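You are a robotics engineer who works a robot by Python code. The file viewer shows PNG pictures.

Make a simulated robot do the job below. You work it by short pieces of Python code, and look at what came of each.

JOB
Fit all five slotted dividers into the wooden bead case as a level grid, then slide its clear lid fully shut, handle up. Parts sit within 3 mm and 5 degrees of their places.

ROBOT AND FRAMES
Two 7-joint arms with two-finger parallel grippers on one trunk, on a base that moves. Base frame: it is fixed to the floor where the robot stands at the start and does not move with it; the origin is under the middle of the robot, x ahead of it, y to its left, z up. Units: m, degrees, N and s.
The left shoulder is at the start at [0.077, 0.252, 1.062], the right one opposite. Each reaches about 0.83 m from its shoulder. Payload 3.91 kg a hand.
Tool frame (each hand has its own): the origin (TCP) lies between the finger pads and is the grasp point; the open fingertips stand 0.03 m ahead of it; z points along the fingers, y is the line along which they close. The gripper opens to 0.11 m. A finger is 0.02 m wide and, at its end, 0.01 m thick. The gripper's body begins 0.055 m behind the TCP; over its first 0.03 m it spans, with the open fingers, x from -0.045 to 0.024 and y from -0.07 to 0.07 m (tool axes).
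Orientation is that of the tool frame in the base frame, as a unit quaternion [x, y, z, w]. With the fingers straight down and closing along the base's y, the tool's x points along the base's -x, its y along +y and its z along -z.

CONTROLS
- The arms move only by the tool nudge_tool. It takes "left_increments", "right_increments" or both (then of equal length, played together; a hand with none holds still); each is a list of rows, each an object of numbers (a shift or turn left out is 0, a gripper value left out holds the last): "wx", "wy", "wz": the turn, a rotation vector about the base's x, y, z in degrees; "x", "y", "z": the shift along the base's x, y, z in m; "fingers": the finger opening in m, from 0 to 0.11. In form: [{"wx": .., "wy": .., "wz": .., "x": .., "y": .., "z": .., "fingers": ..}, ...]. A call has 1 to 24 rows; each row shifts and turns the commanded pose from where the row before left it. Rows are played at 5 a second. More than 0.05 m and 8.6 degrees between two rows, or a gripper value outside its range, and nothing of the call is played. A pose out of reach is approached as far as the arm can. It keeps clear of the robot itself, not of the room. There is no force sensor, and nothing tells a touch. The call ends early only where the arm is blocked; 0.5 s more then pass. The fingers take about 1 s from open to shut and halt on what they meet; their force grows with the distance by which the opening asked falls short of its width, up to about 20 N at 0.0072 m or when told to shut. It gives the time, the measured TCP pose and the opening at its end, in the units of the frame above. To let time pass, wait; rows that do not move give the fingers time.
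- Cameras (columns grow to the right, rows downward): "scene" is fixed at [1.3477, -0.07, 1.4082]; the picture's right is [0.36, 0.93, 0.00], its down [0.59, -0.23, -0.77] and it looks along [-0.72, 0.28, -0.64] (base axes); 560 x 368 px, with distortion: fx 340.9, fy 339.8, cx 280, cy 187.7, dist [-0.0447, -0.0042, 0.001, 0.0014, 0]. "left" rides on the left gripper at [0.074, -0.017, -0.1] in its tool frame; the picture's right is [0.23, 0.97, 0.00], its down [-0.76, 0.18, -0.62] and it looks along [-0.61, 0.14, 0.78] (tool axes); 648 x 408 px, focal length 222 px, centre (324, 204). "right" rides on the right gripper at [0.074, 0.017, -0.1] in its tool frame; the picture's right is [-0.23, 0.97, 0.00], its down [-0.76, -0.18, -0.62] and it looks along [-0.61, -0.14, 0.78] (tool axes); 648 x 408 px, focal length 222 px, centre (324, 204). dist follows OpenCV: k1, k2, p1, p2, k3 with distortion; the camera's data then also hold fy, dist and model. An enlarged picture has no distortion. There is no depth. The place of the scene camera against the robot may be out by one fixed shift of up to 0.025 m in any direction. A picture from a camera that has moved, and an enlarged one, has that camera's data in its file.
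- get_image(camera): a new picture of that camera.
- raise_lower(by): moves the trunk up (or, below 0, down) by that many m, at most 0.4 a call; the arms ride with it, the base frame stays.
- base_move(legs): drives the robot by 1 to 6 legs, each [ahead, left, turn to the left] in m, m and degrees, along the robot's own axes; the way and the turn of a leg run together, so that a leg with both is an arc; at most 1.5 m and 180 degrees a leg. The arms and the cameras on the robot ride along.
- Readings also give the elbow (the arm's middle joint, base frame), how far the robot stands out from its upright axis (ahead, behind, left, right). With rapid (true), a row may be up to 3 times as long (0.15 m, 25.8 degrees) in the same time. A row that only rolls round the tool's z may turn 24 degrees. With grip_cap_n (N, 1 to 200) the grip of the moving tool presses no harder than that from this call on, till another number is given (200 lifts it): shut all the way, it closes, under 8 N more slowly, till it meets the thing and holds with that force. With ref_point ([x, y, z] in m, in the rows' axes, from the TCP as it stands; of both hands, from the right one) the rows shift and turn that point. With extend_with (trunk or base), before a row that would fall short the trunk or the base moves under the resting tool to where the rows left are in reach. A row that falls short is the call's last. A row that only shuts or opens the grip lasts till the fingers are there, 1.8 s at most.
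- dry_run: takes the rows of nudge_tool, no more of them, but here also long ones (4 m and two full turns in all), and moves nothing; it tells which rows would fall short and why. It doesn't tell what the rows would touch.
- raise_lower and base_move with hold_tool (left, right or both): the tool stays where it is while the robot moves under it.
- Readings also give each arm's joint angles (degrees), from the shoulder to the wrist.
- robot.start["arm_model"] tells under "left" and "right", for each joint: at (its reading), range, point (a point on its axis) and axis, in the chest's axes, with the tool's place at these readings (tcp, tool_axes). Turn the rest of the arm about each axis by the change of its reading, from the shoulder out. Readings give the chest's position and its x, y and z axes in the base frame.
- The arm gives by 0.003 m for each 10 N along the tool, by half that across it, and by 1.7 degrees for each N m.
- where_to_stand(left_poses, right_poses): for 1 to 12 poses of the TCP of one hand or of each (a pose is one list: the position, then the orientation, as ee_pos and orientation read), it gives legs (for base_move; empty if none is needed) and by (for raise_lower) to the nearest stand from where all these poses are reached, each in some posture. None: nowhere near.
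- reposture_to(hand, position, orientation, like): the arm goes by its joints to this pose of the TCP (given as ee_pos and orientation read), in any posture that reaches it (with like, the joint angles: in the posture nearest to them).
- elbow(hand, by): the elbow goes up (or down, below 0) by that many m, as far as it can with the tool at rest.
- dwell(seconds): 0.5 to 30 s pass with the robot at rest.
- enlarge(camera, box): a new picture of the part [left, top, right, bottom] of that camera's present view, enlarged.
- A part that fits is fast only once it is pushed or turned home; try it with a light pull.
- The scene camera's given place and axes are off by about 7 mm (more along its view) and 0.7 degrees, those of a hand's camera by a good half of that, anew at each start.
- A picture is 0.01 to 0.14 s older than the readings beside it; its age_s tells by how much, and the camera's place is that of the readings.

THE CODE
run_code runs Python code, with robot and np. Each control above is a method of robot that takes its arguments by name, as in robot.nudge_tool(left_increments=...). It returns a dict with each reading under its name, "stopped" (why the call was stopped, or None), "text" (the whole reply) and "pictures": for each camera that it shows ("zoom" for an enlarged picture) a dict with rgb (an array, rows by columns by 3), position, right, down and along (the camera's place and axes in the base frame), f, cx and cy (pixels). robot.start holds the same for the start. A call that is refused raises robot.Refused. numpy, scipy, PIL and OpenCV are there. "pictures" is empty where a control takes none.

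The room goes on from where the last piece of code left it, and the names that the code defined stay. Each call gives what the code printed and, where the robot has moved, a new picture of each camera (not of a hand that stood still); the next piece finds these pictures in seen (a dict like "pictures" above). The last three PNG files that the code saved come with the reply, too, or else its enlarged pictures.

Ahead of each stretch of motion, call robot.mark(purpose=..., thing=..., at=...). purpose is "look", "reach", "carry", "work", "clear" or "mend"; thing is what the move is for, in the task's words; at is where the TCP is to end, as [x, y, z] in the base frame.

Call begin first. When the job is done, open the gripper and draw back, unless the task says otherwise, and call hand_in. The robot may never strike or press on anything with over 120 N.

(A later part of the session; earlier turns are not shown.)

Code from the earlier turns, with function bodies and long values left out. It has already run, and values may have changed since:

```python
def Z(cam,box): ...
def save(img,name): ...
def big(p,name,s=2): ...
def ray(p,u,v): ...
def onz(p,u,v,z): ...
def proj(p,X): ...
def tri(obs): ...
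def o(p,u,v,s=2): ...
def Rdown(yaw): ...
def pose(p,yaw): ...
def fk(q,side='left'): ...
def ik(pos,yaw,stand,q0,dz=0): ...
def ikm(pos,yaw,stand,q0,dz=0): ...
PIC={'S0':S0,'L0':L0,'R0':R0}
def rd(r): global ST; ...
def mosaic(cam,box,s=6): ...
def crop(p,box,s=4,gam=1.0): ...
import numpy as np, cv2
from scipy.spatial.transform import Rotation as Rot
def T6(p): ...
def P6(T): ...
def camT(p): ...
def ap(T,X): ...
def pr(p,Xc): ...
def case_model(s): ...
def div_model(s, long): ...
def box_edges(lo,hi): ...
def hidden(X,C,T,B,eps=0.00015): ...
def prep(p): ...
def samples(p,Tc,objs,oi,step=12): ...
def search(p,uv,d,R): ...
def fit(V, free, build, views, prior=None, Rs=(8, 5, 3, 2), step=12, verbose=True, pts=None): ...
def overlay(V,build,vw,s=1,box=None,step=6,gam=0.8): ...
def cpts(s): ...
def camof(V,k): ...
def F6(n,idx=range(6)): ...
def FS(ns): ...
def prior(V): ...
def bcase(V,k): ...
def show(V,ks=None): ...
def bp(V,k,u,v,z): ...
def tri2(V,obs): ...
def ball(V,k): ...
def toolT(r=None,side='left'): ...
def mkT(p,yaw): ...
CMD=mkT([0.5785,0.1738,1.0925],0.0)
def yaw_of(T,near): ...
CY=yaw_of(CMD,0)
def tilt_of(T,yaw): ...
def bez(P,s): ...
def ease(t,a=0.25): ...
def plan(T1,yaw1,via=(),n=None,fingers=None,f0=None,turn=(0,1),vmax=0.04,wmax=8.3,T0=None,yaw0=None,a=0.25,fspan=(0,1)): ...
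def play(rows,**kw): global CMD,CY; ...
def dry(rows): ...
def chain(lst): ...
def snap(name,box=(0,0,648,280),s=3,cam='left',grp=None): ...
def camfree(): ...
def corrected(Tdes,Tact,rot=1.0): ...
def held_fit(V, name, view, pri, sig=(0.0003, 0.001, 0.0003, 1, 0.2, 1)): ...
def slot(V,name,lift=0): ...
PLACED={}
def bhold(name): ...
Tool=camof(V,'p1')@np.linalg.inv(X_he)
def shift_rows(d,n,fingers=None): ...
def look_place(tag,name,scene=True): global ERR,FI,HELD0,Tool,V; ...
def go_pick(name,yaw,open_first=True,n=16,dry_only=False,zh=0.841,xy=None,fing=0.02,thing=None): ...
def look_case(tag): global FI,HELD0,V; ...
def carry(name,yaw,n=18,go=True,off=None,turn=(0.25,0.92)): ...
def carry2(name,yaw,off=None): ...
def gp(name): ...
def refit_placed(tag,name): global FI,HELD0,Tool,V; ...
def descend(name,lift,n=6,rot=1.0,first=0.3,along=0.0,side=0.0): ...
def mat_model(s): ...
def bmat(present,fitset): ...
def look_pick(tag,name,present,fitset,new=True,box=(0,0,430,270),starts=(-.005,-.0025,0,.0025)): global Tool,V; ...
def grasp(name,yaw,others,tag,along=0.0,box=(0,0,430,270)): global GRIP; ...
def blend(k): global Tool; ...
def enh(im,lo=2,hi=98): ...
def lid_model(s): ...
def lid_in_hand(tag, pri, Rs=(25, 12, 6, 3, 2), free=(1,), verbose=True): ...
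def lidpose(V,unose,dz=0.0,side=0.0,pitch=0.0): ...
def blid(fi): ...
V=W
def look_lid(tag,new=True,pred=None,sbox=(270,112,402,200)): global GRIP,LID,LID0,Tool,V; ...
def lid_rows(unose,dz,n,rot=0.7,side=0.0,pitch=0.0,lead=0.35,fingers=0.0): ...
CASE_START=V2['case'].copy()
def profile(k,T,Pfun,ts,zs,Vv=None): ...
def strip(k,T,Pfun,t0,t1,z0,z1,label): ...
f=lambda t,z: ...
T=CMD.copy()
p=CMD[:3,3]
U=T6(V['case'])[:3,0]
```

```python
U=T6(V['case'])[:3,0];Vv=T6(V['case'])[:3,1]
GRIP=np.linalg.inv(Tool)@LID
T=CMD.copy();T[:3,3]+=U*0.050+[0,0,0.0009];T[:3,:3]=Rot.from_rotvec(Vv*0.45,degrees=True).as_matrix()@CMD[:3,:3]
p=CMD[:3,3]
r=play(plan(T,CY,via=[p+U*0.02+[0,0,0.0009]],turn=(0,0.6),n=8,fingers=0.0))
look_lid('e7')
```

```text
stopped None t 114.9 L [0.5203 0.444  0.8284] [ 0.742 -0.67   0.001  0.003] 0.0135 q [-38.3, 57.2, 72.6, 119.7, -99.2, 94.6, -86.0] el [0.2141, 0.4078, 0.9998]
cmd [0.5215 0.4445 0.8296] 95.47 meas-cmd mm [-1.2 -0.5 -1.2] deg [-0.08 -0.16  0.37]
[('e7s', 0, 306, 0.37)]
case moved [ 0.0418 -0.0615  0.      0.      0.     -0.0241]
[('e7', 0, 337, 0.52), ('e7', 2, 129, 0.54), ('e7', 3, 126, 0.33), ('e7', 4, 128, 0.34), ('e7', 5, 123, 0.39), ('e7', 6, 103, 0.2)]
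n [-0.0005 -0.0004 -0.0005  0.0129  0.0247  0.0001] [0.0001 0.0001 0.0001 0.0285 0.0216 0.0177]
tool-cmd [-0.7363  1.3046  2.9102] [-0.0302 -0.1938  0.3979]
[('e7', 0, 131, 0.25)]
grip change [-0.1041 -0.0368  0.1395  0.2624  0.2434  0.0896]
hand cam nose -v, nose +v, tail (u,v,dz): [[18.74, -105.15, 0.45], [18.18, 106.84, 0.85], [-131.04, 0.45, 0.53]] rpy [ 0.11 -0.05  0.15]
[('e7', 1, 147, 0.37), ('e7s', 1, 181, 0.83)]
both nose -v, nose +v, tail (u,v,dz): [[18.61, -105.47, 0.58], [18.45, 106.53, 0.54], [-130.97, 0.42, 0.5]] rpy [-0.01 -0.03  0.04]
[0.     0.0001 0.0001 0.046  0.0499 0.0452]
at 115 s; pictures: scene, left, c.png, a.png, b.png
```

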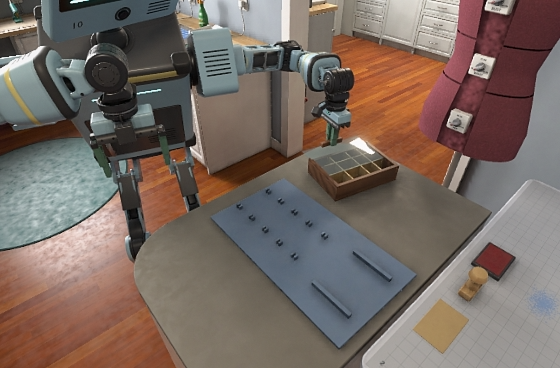

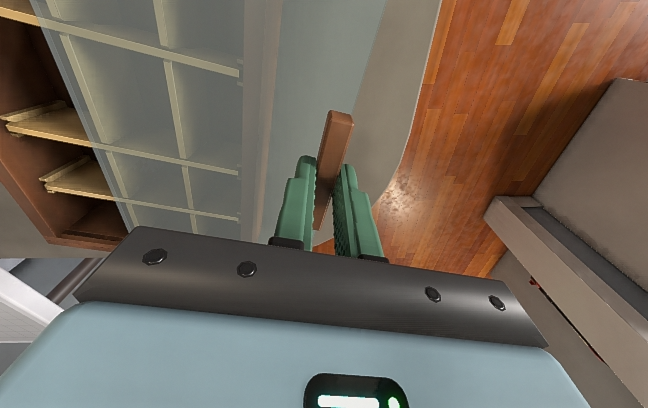

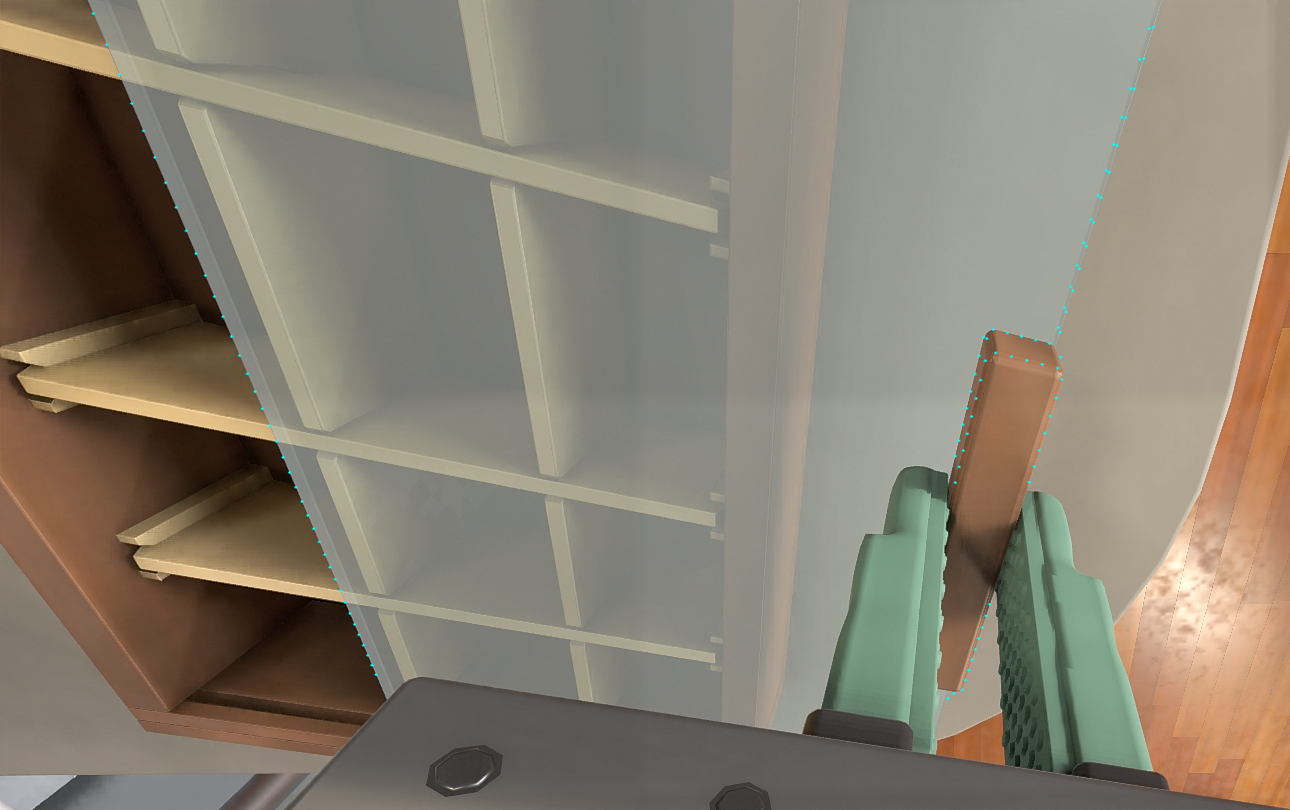

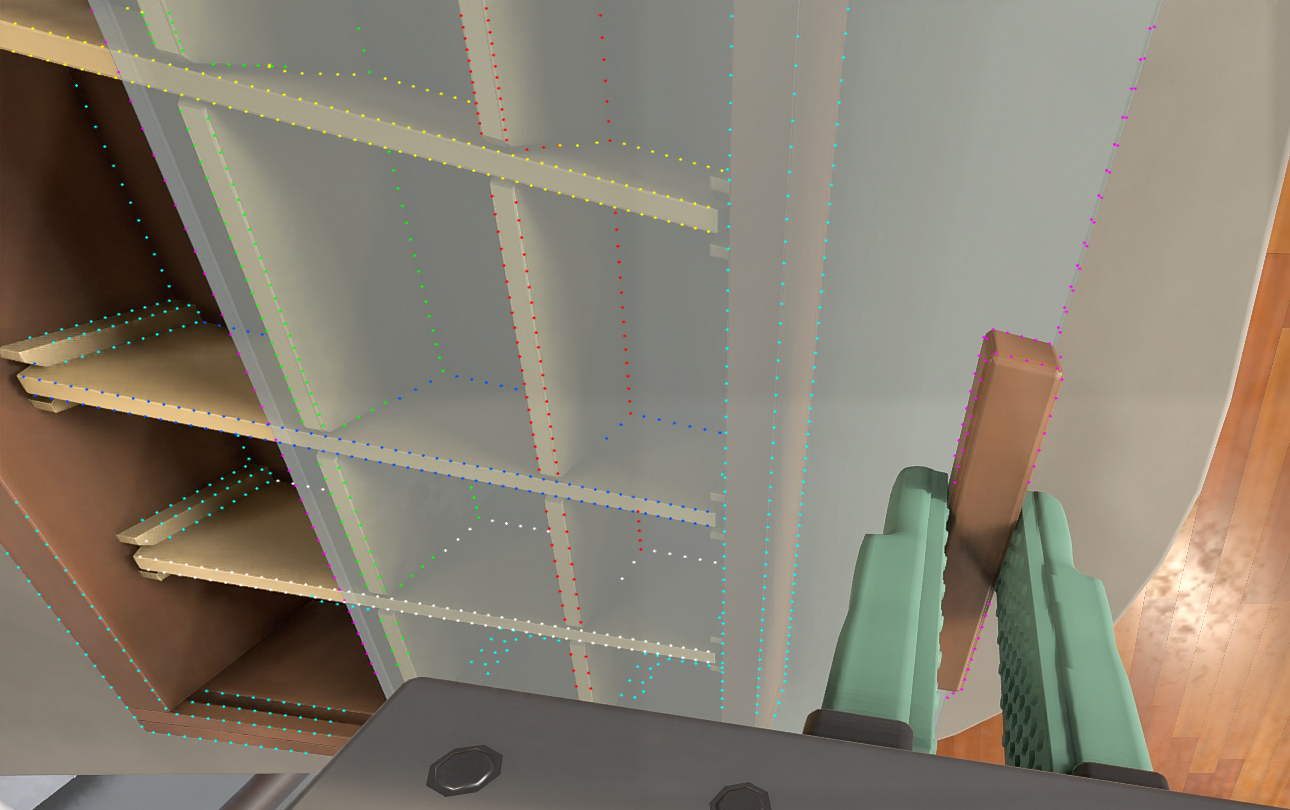

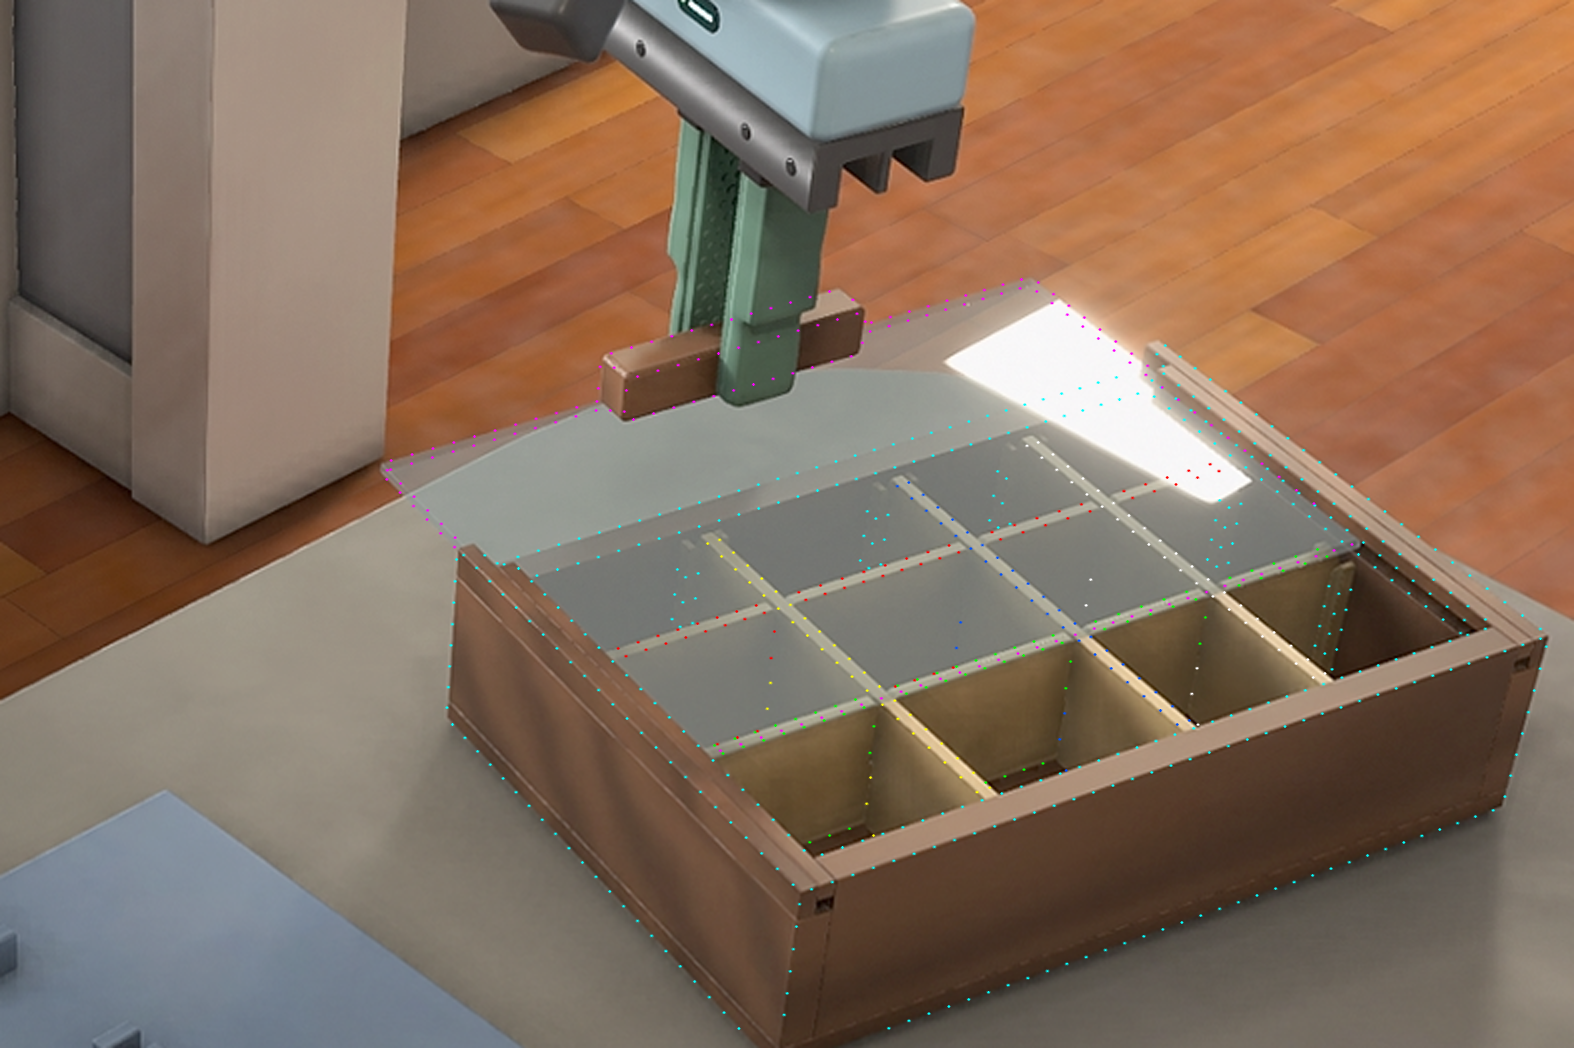

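```python
U=T6(V['case'])[:3,0];Vv=T6(V['case'])[:3,1]
GRIP=np.linalg.inv(Tool)@LID
d=U*0.0532-Vv*0.0003+[0,0,-0.0002]
fr=np.array([0.06,0.14,0.19,0.19,0.16,0.11,0.07,0.045,0.025,0.01]);fr/=fr.sum()
OFFP=np.array([-0.001,0.0012,0.003])
r=play([dict(x=float(d[0]*k),y=float(d[1]*k),z=float(d[2]*k),fingers=0.0) for k in fr])
look_lid('e8',sbox=(296,122,410,206))
print('back wall at',(V['a']-V['w'])*1e3,'case displacement',np.linalg.norm(V['case'][:2]-CASE_START[:2]))
```

```text
stopped None t 117.0 L [0.5729 0.4494 0.8302] [ 0.743 -0.67   0.001  0.003] 0.0135 q [-37.7, 67.1, 69.6, 113.0, -97.5, 91.5, -82.7] el [0.2671, 0.4299, 1.0143]
cmd [0.5744 0.4494 0.8294] 95.47 meas-cmd mm [-1.5  0.   0.8] deg [-0.08 -0.16  0.44]
[('e8s', 0, 295, 0.3)]
case moved [1.0074 0.2696 0.     0.     0.     0.1181]
[('e8', 0, 182, 0.98), ('e8', 2, 134, 0.29), ('e8', 3, 133, 0.23), ('e8', 4, 107, 0.39), ('e8', 5, 89, 0.13), ('e8', 6, 129, 0.2)]
n [-0.0001  0.0003  0.0015 -0.0081 -0.116   0.0148] [0.0001 0.0001 0.0001 0.0301 0.0283 0.0227]
tool-cmd [-1.3034  1.8235  3.9253] [-0.0759 -0.3007  0.3956]
[('e8', 0, 127, 0.42)]
grip change [ 0.3402  0.0143 -0.1305 -0.6484  0.2934 -0.6862]
hand cam nose -v, nose +v, tail (u,v,dz): [[69.11, -107.35, 2.1], [71.92, 104.61, -0.54], [-78.97, 0.62, 1.21]] rpy [-0.71  0.16 -0.76]
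[('e8', 1, 114, 0.82), ('e8s', 1, 117, 0.75)]
both nose -v, nose +v, tail (u,v,dz): [[69.29, -106.87, 1.66], [71.48, 105.12, 0.42], [-79.1, 0.67, 1.26]] rpy [-0.33  0.09 -0.59]
[0.0001 0.0001 0.0002 0.0836 0.0848 0.0919]
back wall at 70.21786705362432 case displacement 0.018855978629281542
at 117 s; pictures: scene, left, c.png, a.png, b.png
```

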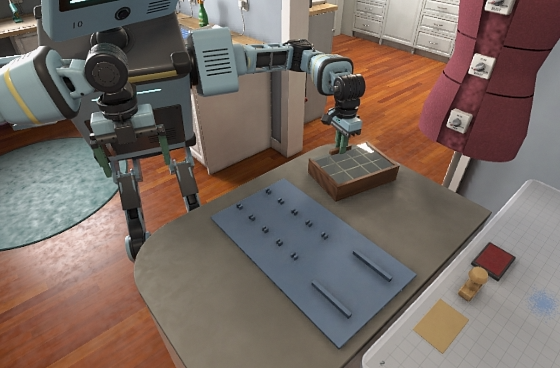

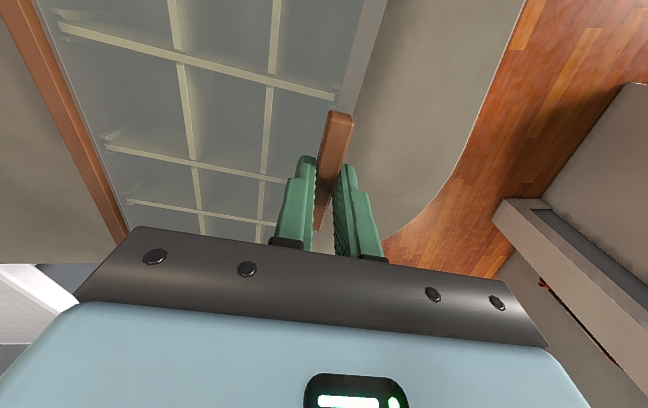

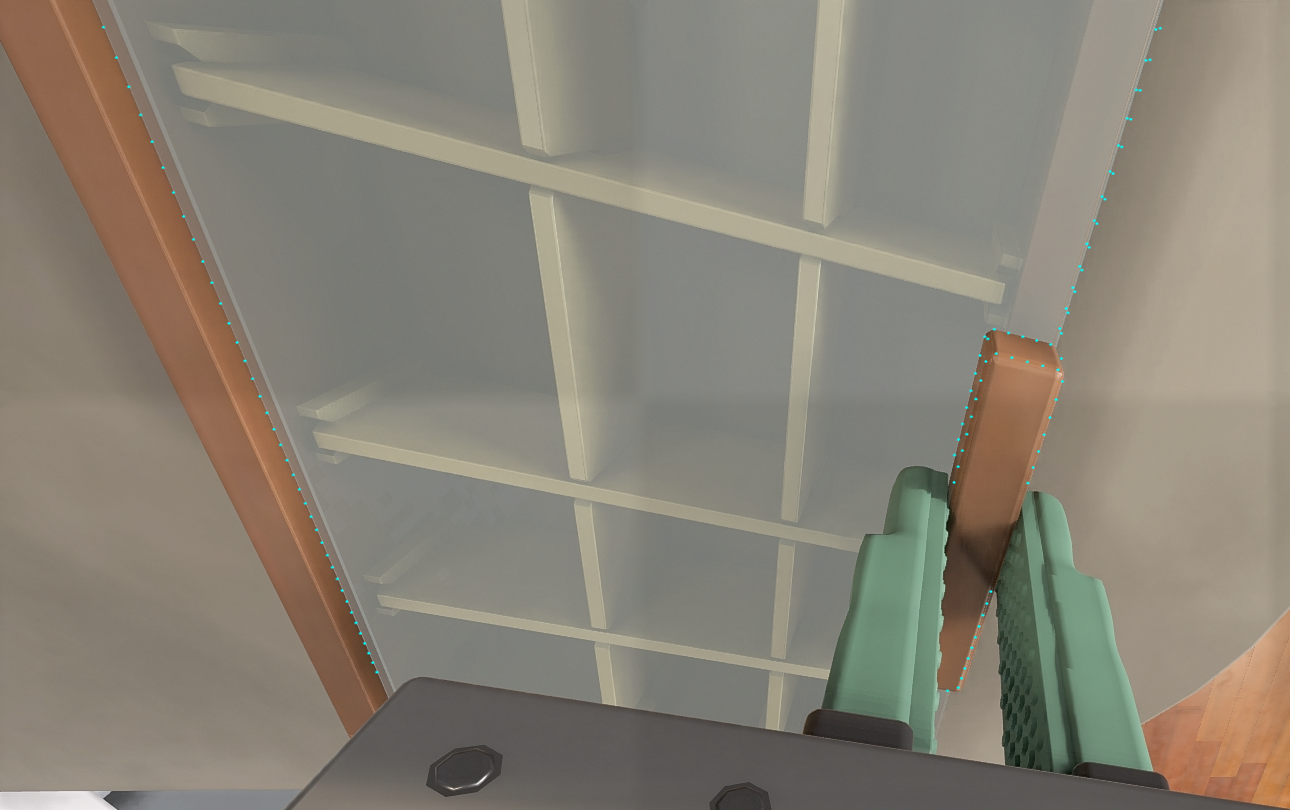

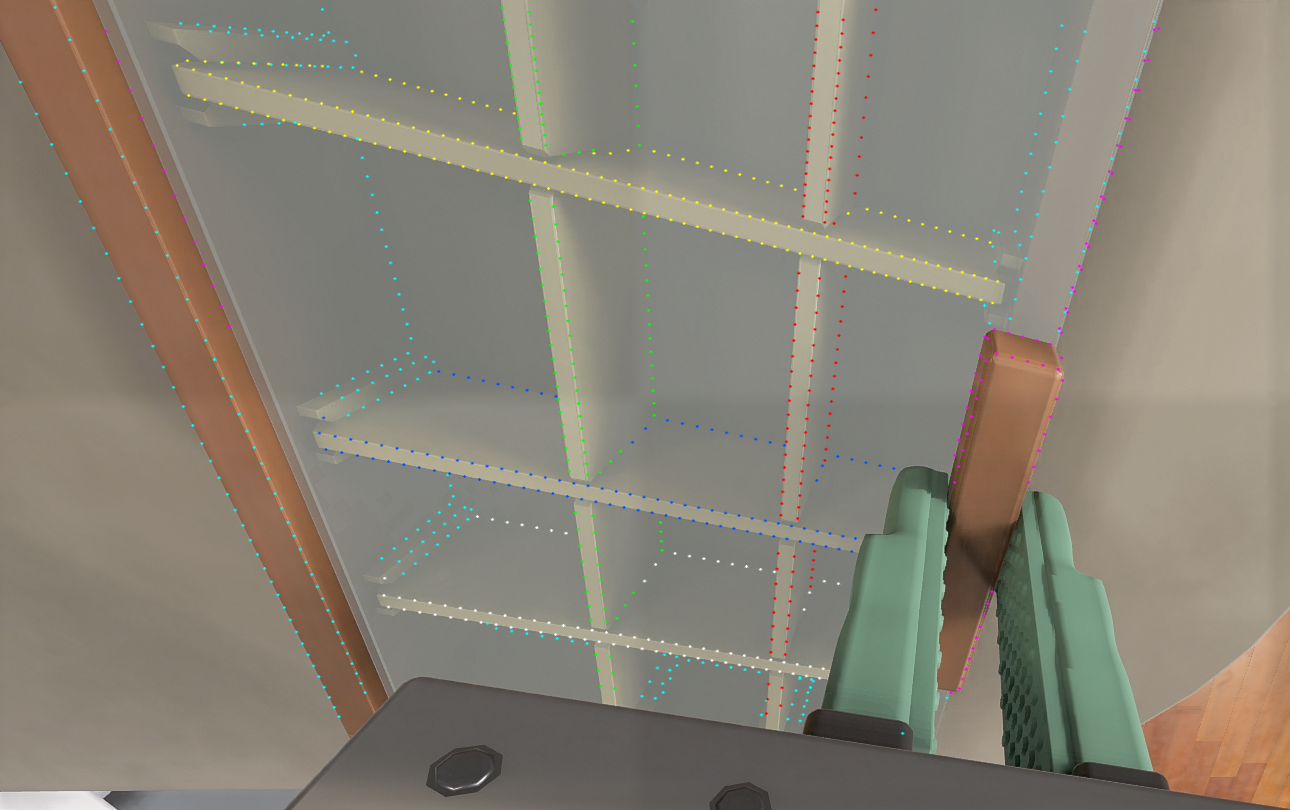

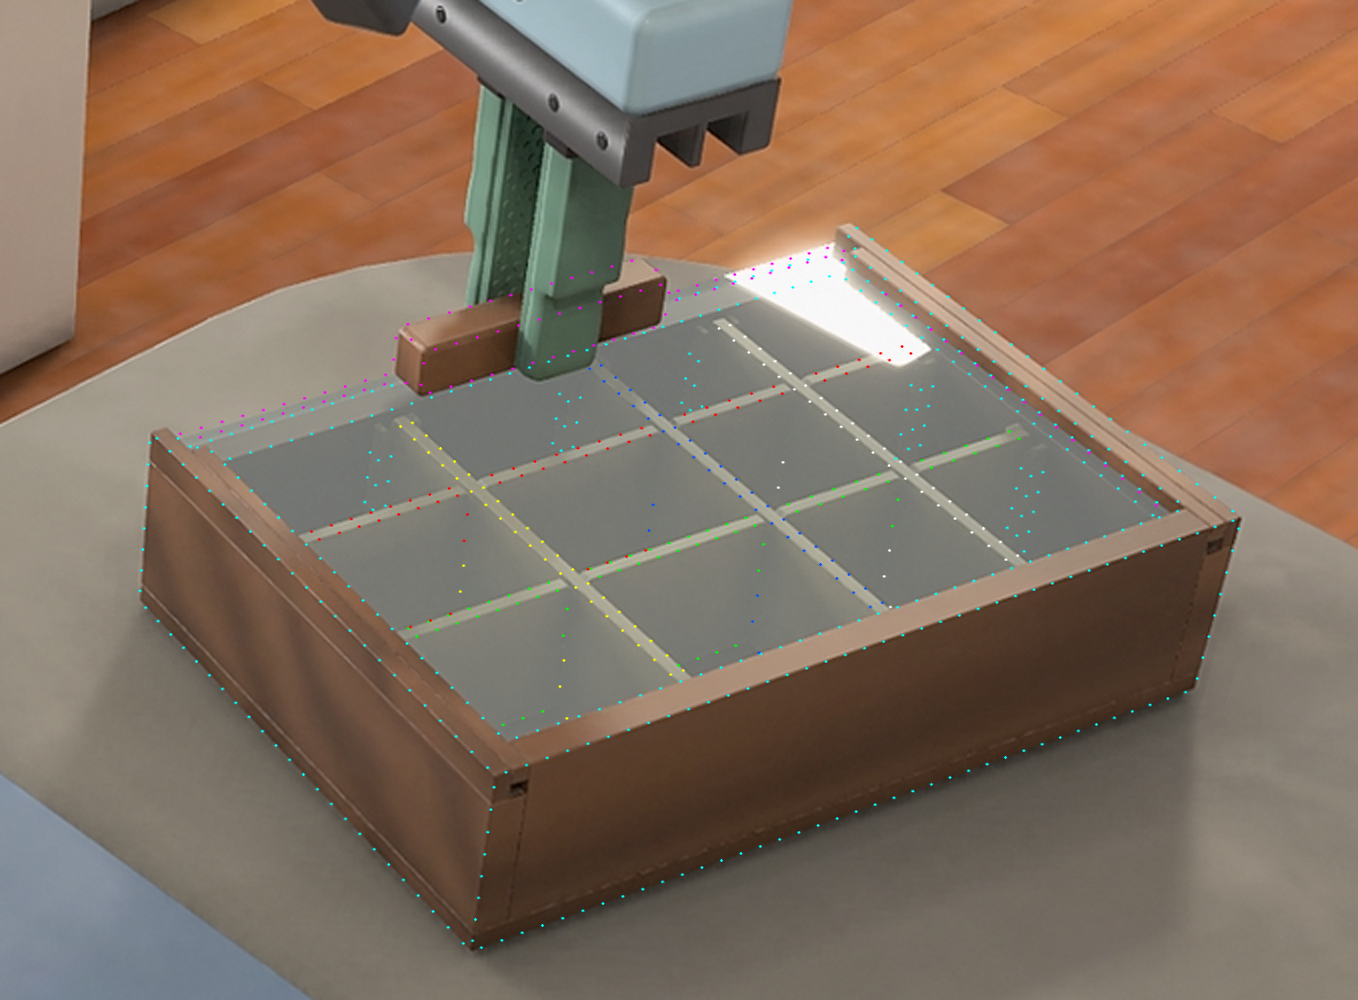

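```python
p=CMD[:3,3].copy();T=CMD.copy();T[:3,3]=p+[-0.03,-0.02,0.15]
robot.mark(purpose='clear',thing='shut lid of the bead case',at=list(map(float,T[:3,3])))
rows=plan(T,CY,via=[p+[0,0,0.07],p+[0,0,0.12]],n=8,fingers=0.11,f0=0.03,fspan=(0.35,1))
r=play([{'fingers':0.03}]+rows)
snap('f1',box=(110,40,430,270),s=4);snap('f1s',box=(296,122,410,206),s=6,cam='scene')
LID0=lidpose(V,V['a']-V['w']);V['held']=np.zeros(6)
W=fit(V,F6('case',[0,1,5]),blid([0]),['f1s'],None,Rs=(6,3,2));print('case moved',(W['case']-V['case'])*[1e3,1e3,1e3,1,1,1]);V=W
LID0=lidpose(V,V['a']-V['w']);V['n_f1']=np.array([-0.001,0,0,0,0,0.])
V=fit(V,F6('n_f1'),blid([0,2,3,4,5,6]),['f1'],lambda W:W['n_f1']/[.002,.002,.002,.2,.2,.2]*2,Rs=(10,6,3,2),step=10);print(V['n_f1'])
fr=F6('held',[0,1,2,5])+sum([F6('pl_'+n,[0,1,2,4]) for n in PLACED],[])
W=fit(V,fr,blid([1,2,3,4,5,6]),['f1','f1s'],lambda W:np.concatenate([W[k]/[.003,.003,.003,2,2,2] for k in ['held']+['pl_'+n for n in PLACED]]),Rs=(5,3,2),step=8)
for k in ['held']+['pl_'+n for n in PLACED]: print(k,(W[k]*[1e3,1e3,1e3,1,1,1]).round(2))
print('case displacement',np.linalg.norm(V['case'][:2]-CASE_START[:2]),V['case'][5]-CASE_START[5])
save(PIC['f1']['rgb'],'a.png');save(cv2.resize(PIC['f1s']['rgb'],None,fx=2,fy=2,interpolation=cv2.INTER_CUBIC),'b.png');save(overlay(W,blid([0]),'f1',1,step=12),'c.png')
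```

```text
stopped None t 119.5 L [0.5438 0.431  0.9802] [ 0.742 -0.67   0.     0.002] 0.1096 q [-43.1, 67.9, 100.5, 117.4, -83.4, 114.1, -78.0] el [0.2617, 0.4296, 1.0399]
cmd [0.5444 0.4294 0.9794] 95.47 meas-cmd mm [-0.6  1.6  0.8] deg [ 0.09 -0.16  0.37]
[('f1s', 0, 300, 0.29)]
case moved [0.1193 0.1207 0.     0.     0.     0.0218]
[('f1', 0, 326, 0.44), ('f1', 2, 68, 0.27), ('f1', 3, 95, 0.23), ('f1', 4, 90, 0.29), ('f1', 5, 66, 0.43), ('f1', 6, 100, 0.15)]
[-0.0004 -0.0011  0.0008  0.006  -0.0319 -0.0726]
[('f1', 1, 271, 0.39), ('f1', 2, 84, 0.3), ('f1', 3, 124, 0.21), ('f1', 4, 114, 0.05), ('f1', 5, 78, 0.05), ('f1', 6, 114, 0.08), ('f1s', 1, 132, 0.57), ('f1s', 2, 73, 0.11), ('f1s', 3, 75, 0.13), ('f1s', 4, 49, 0.11), ('f1s', 5, 50, 0.11), ('f1s', 6, 49, 0.12)]
held [-0.22  0.57  0.1   0.    0.   -0.05]
pl_L2 [-0.21  0.29  0.04 -0.2   0.01 -0.03]
pl_L1 [-0.6   0.26  0.04 -0.15  0.03 -0.09]
pl_S2 [ 0.67 -0.42  0.32 -0.01  0.28  0.11]
pl_S1 [-0.61 -0.34  0.34  0.22  0.2   0.14]
pl_S3 [-0.35  0.22  0.04  0.   -0.2   0.  ]
case displacement 0.01898354849146808 -0.11110089890327046
at 120 s; pictures: scene, left, a.png, b.png, c.png
```

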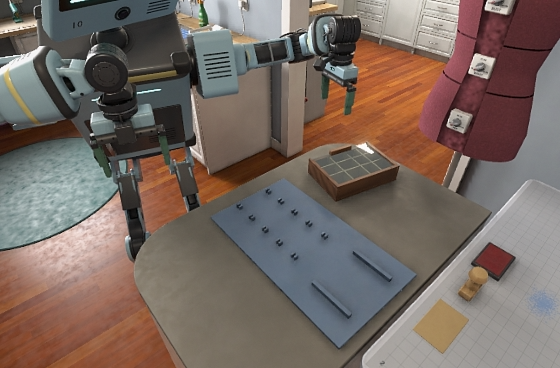

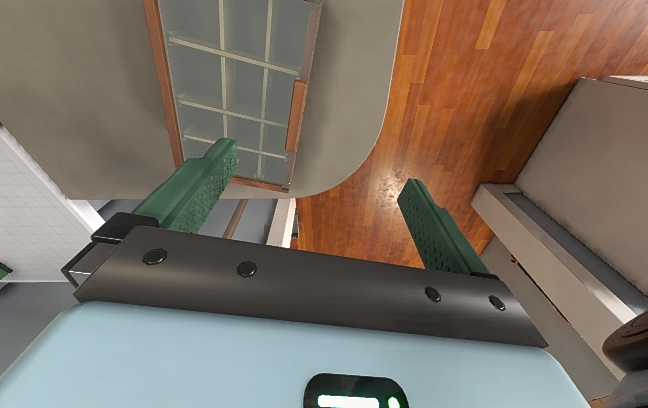

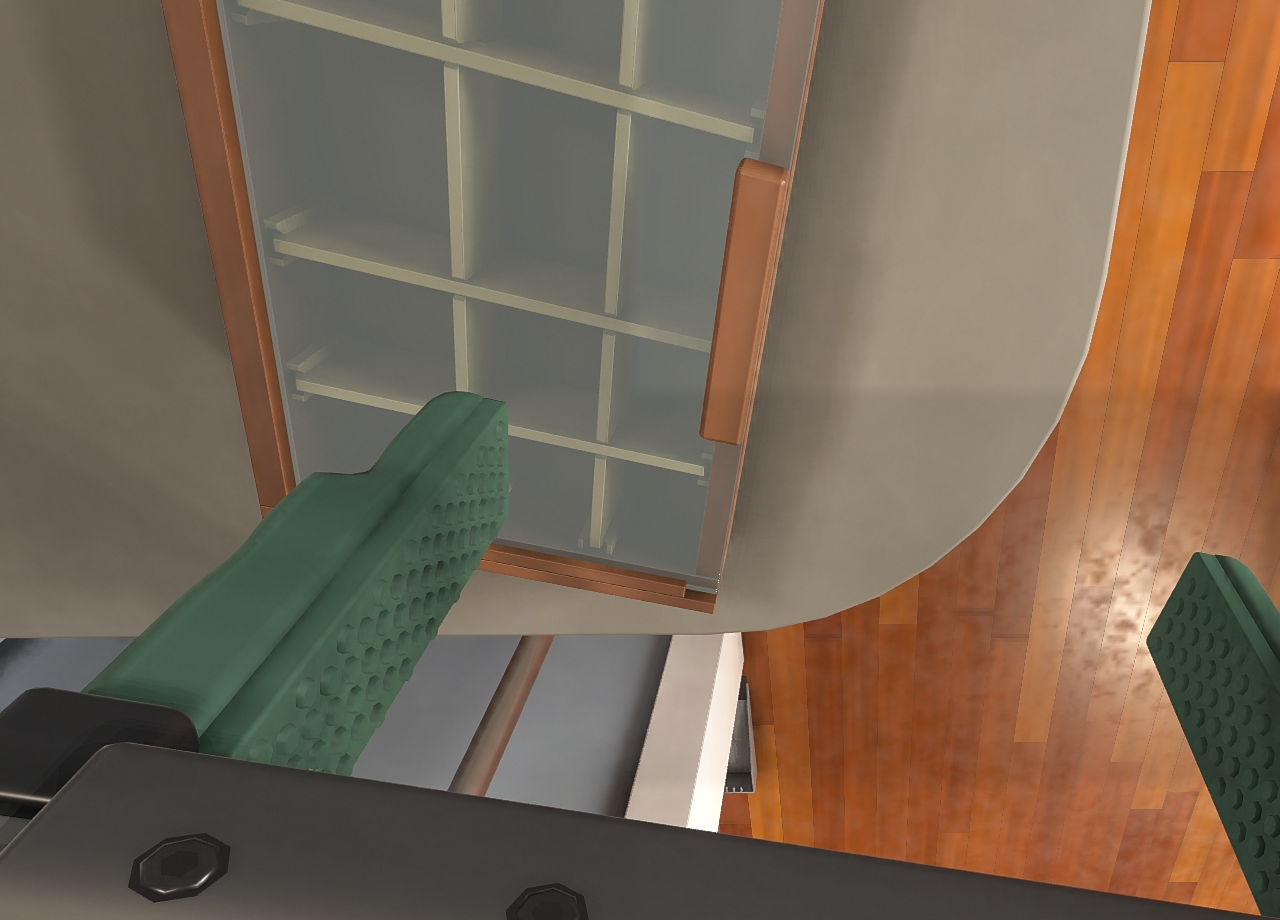

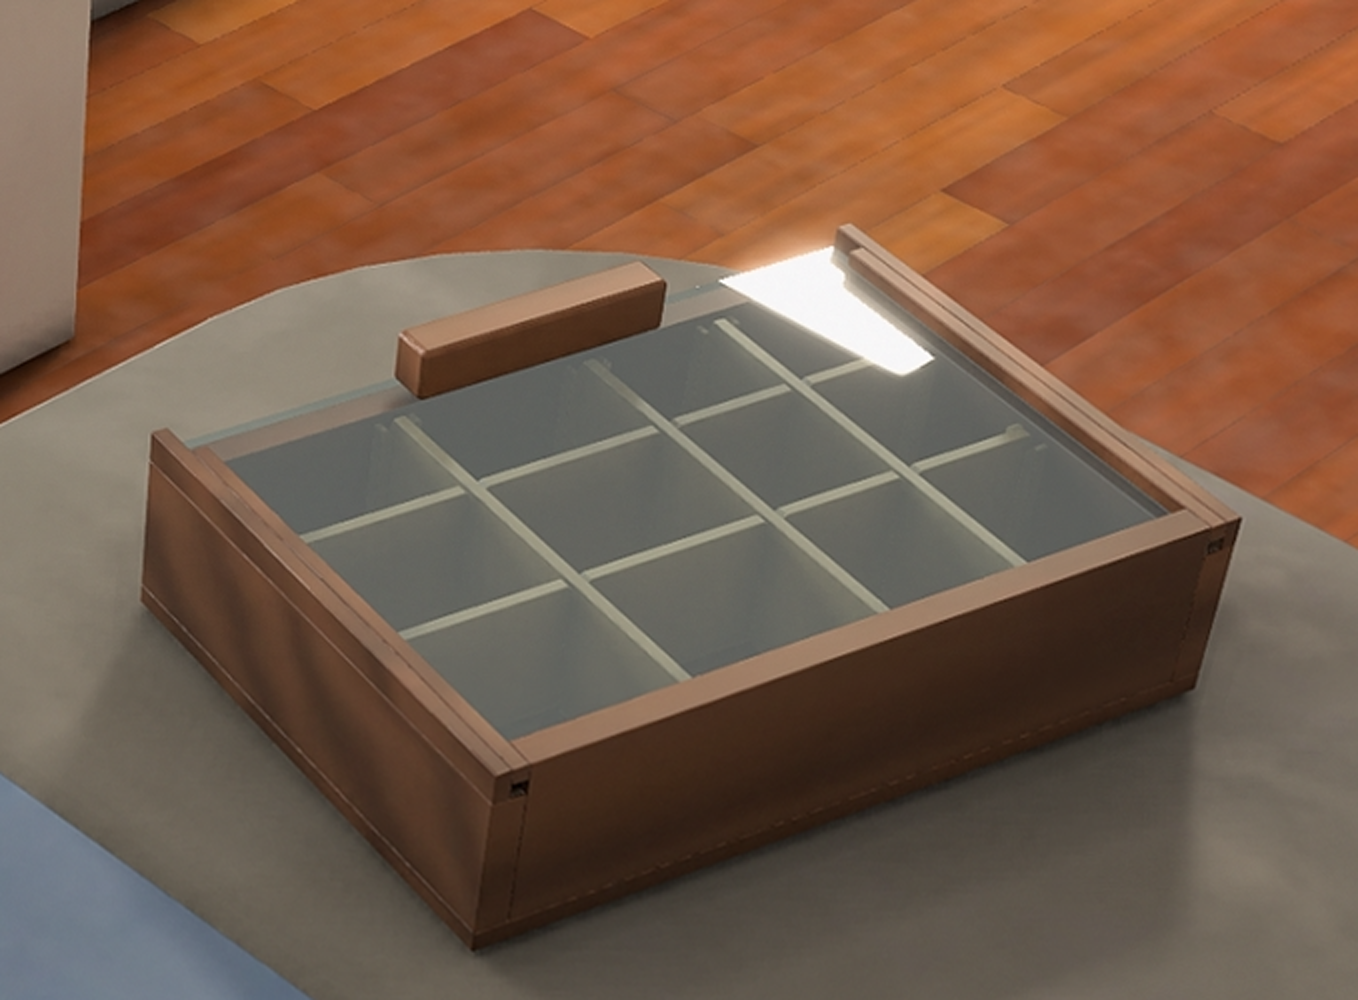

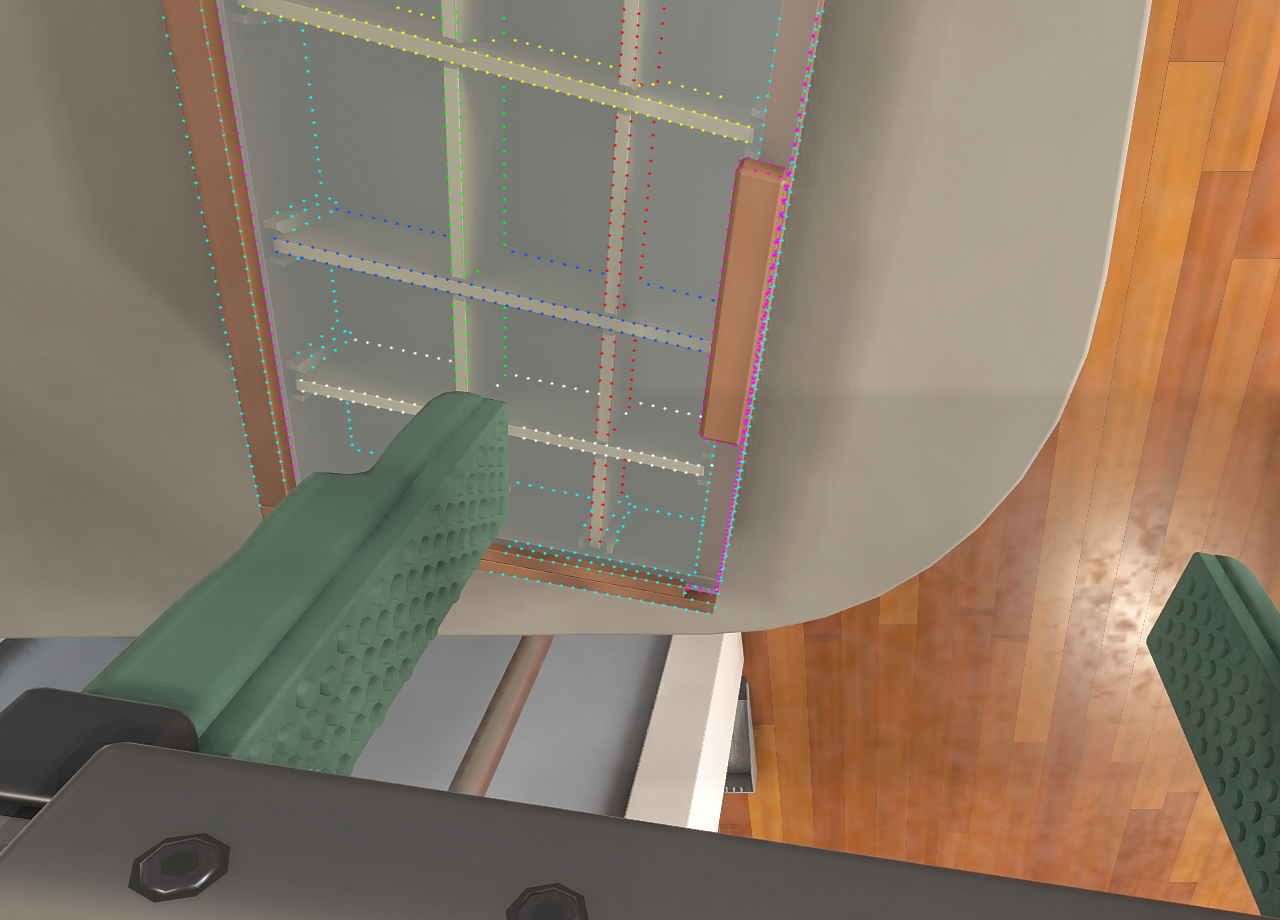

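Request:
hand_in()

```text
Handed in.
```

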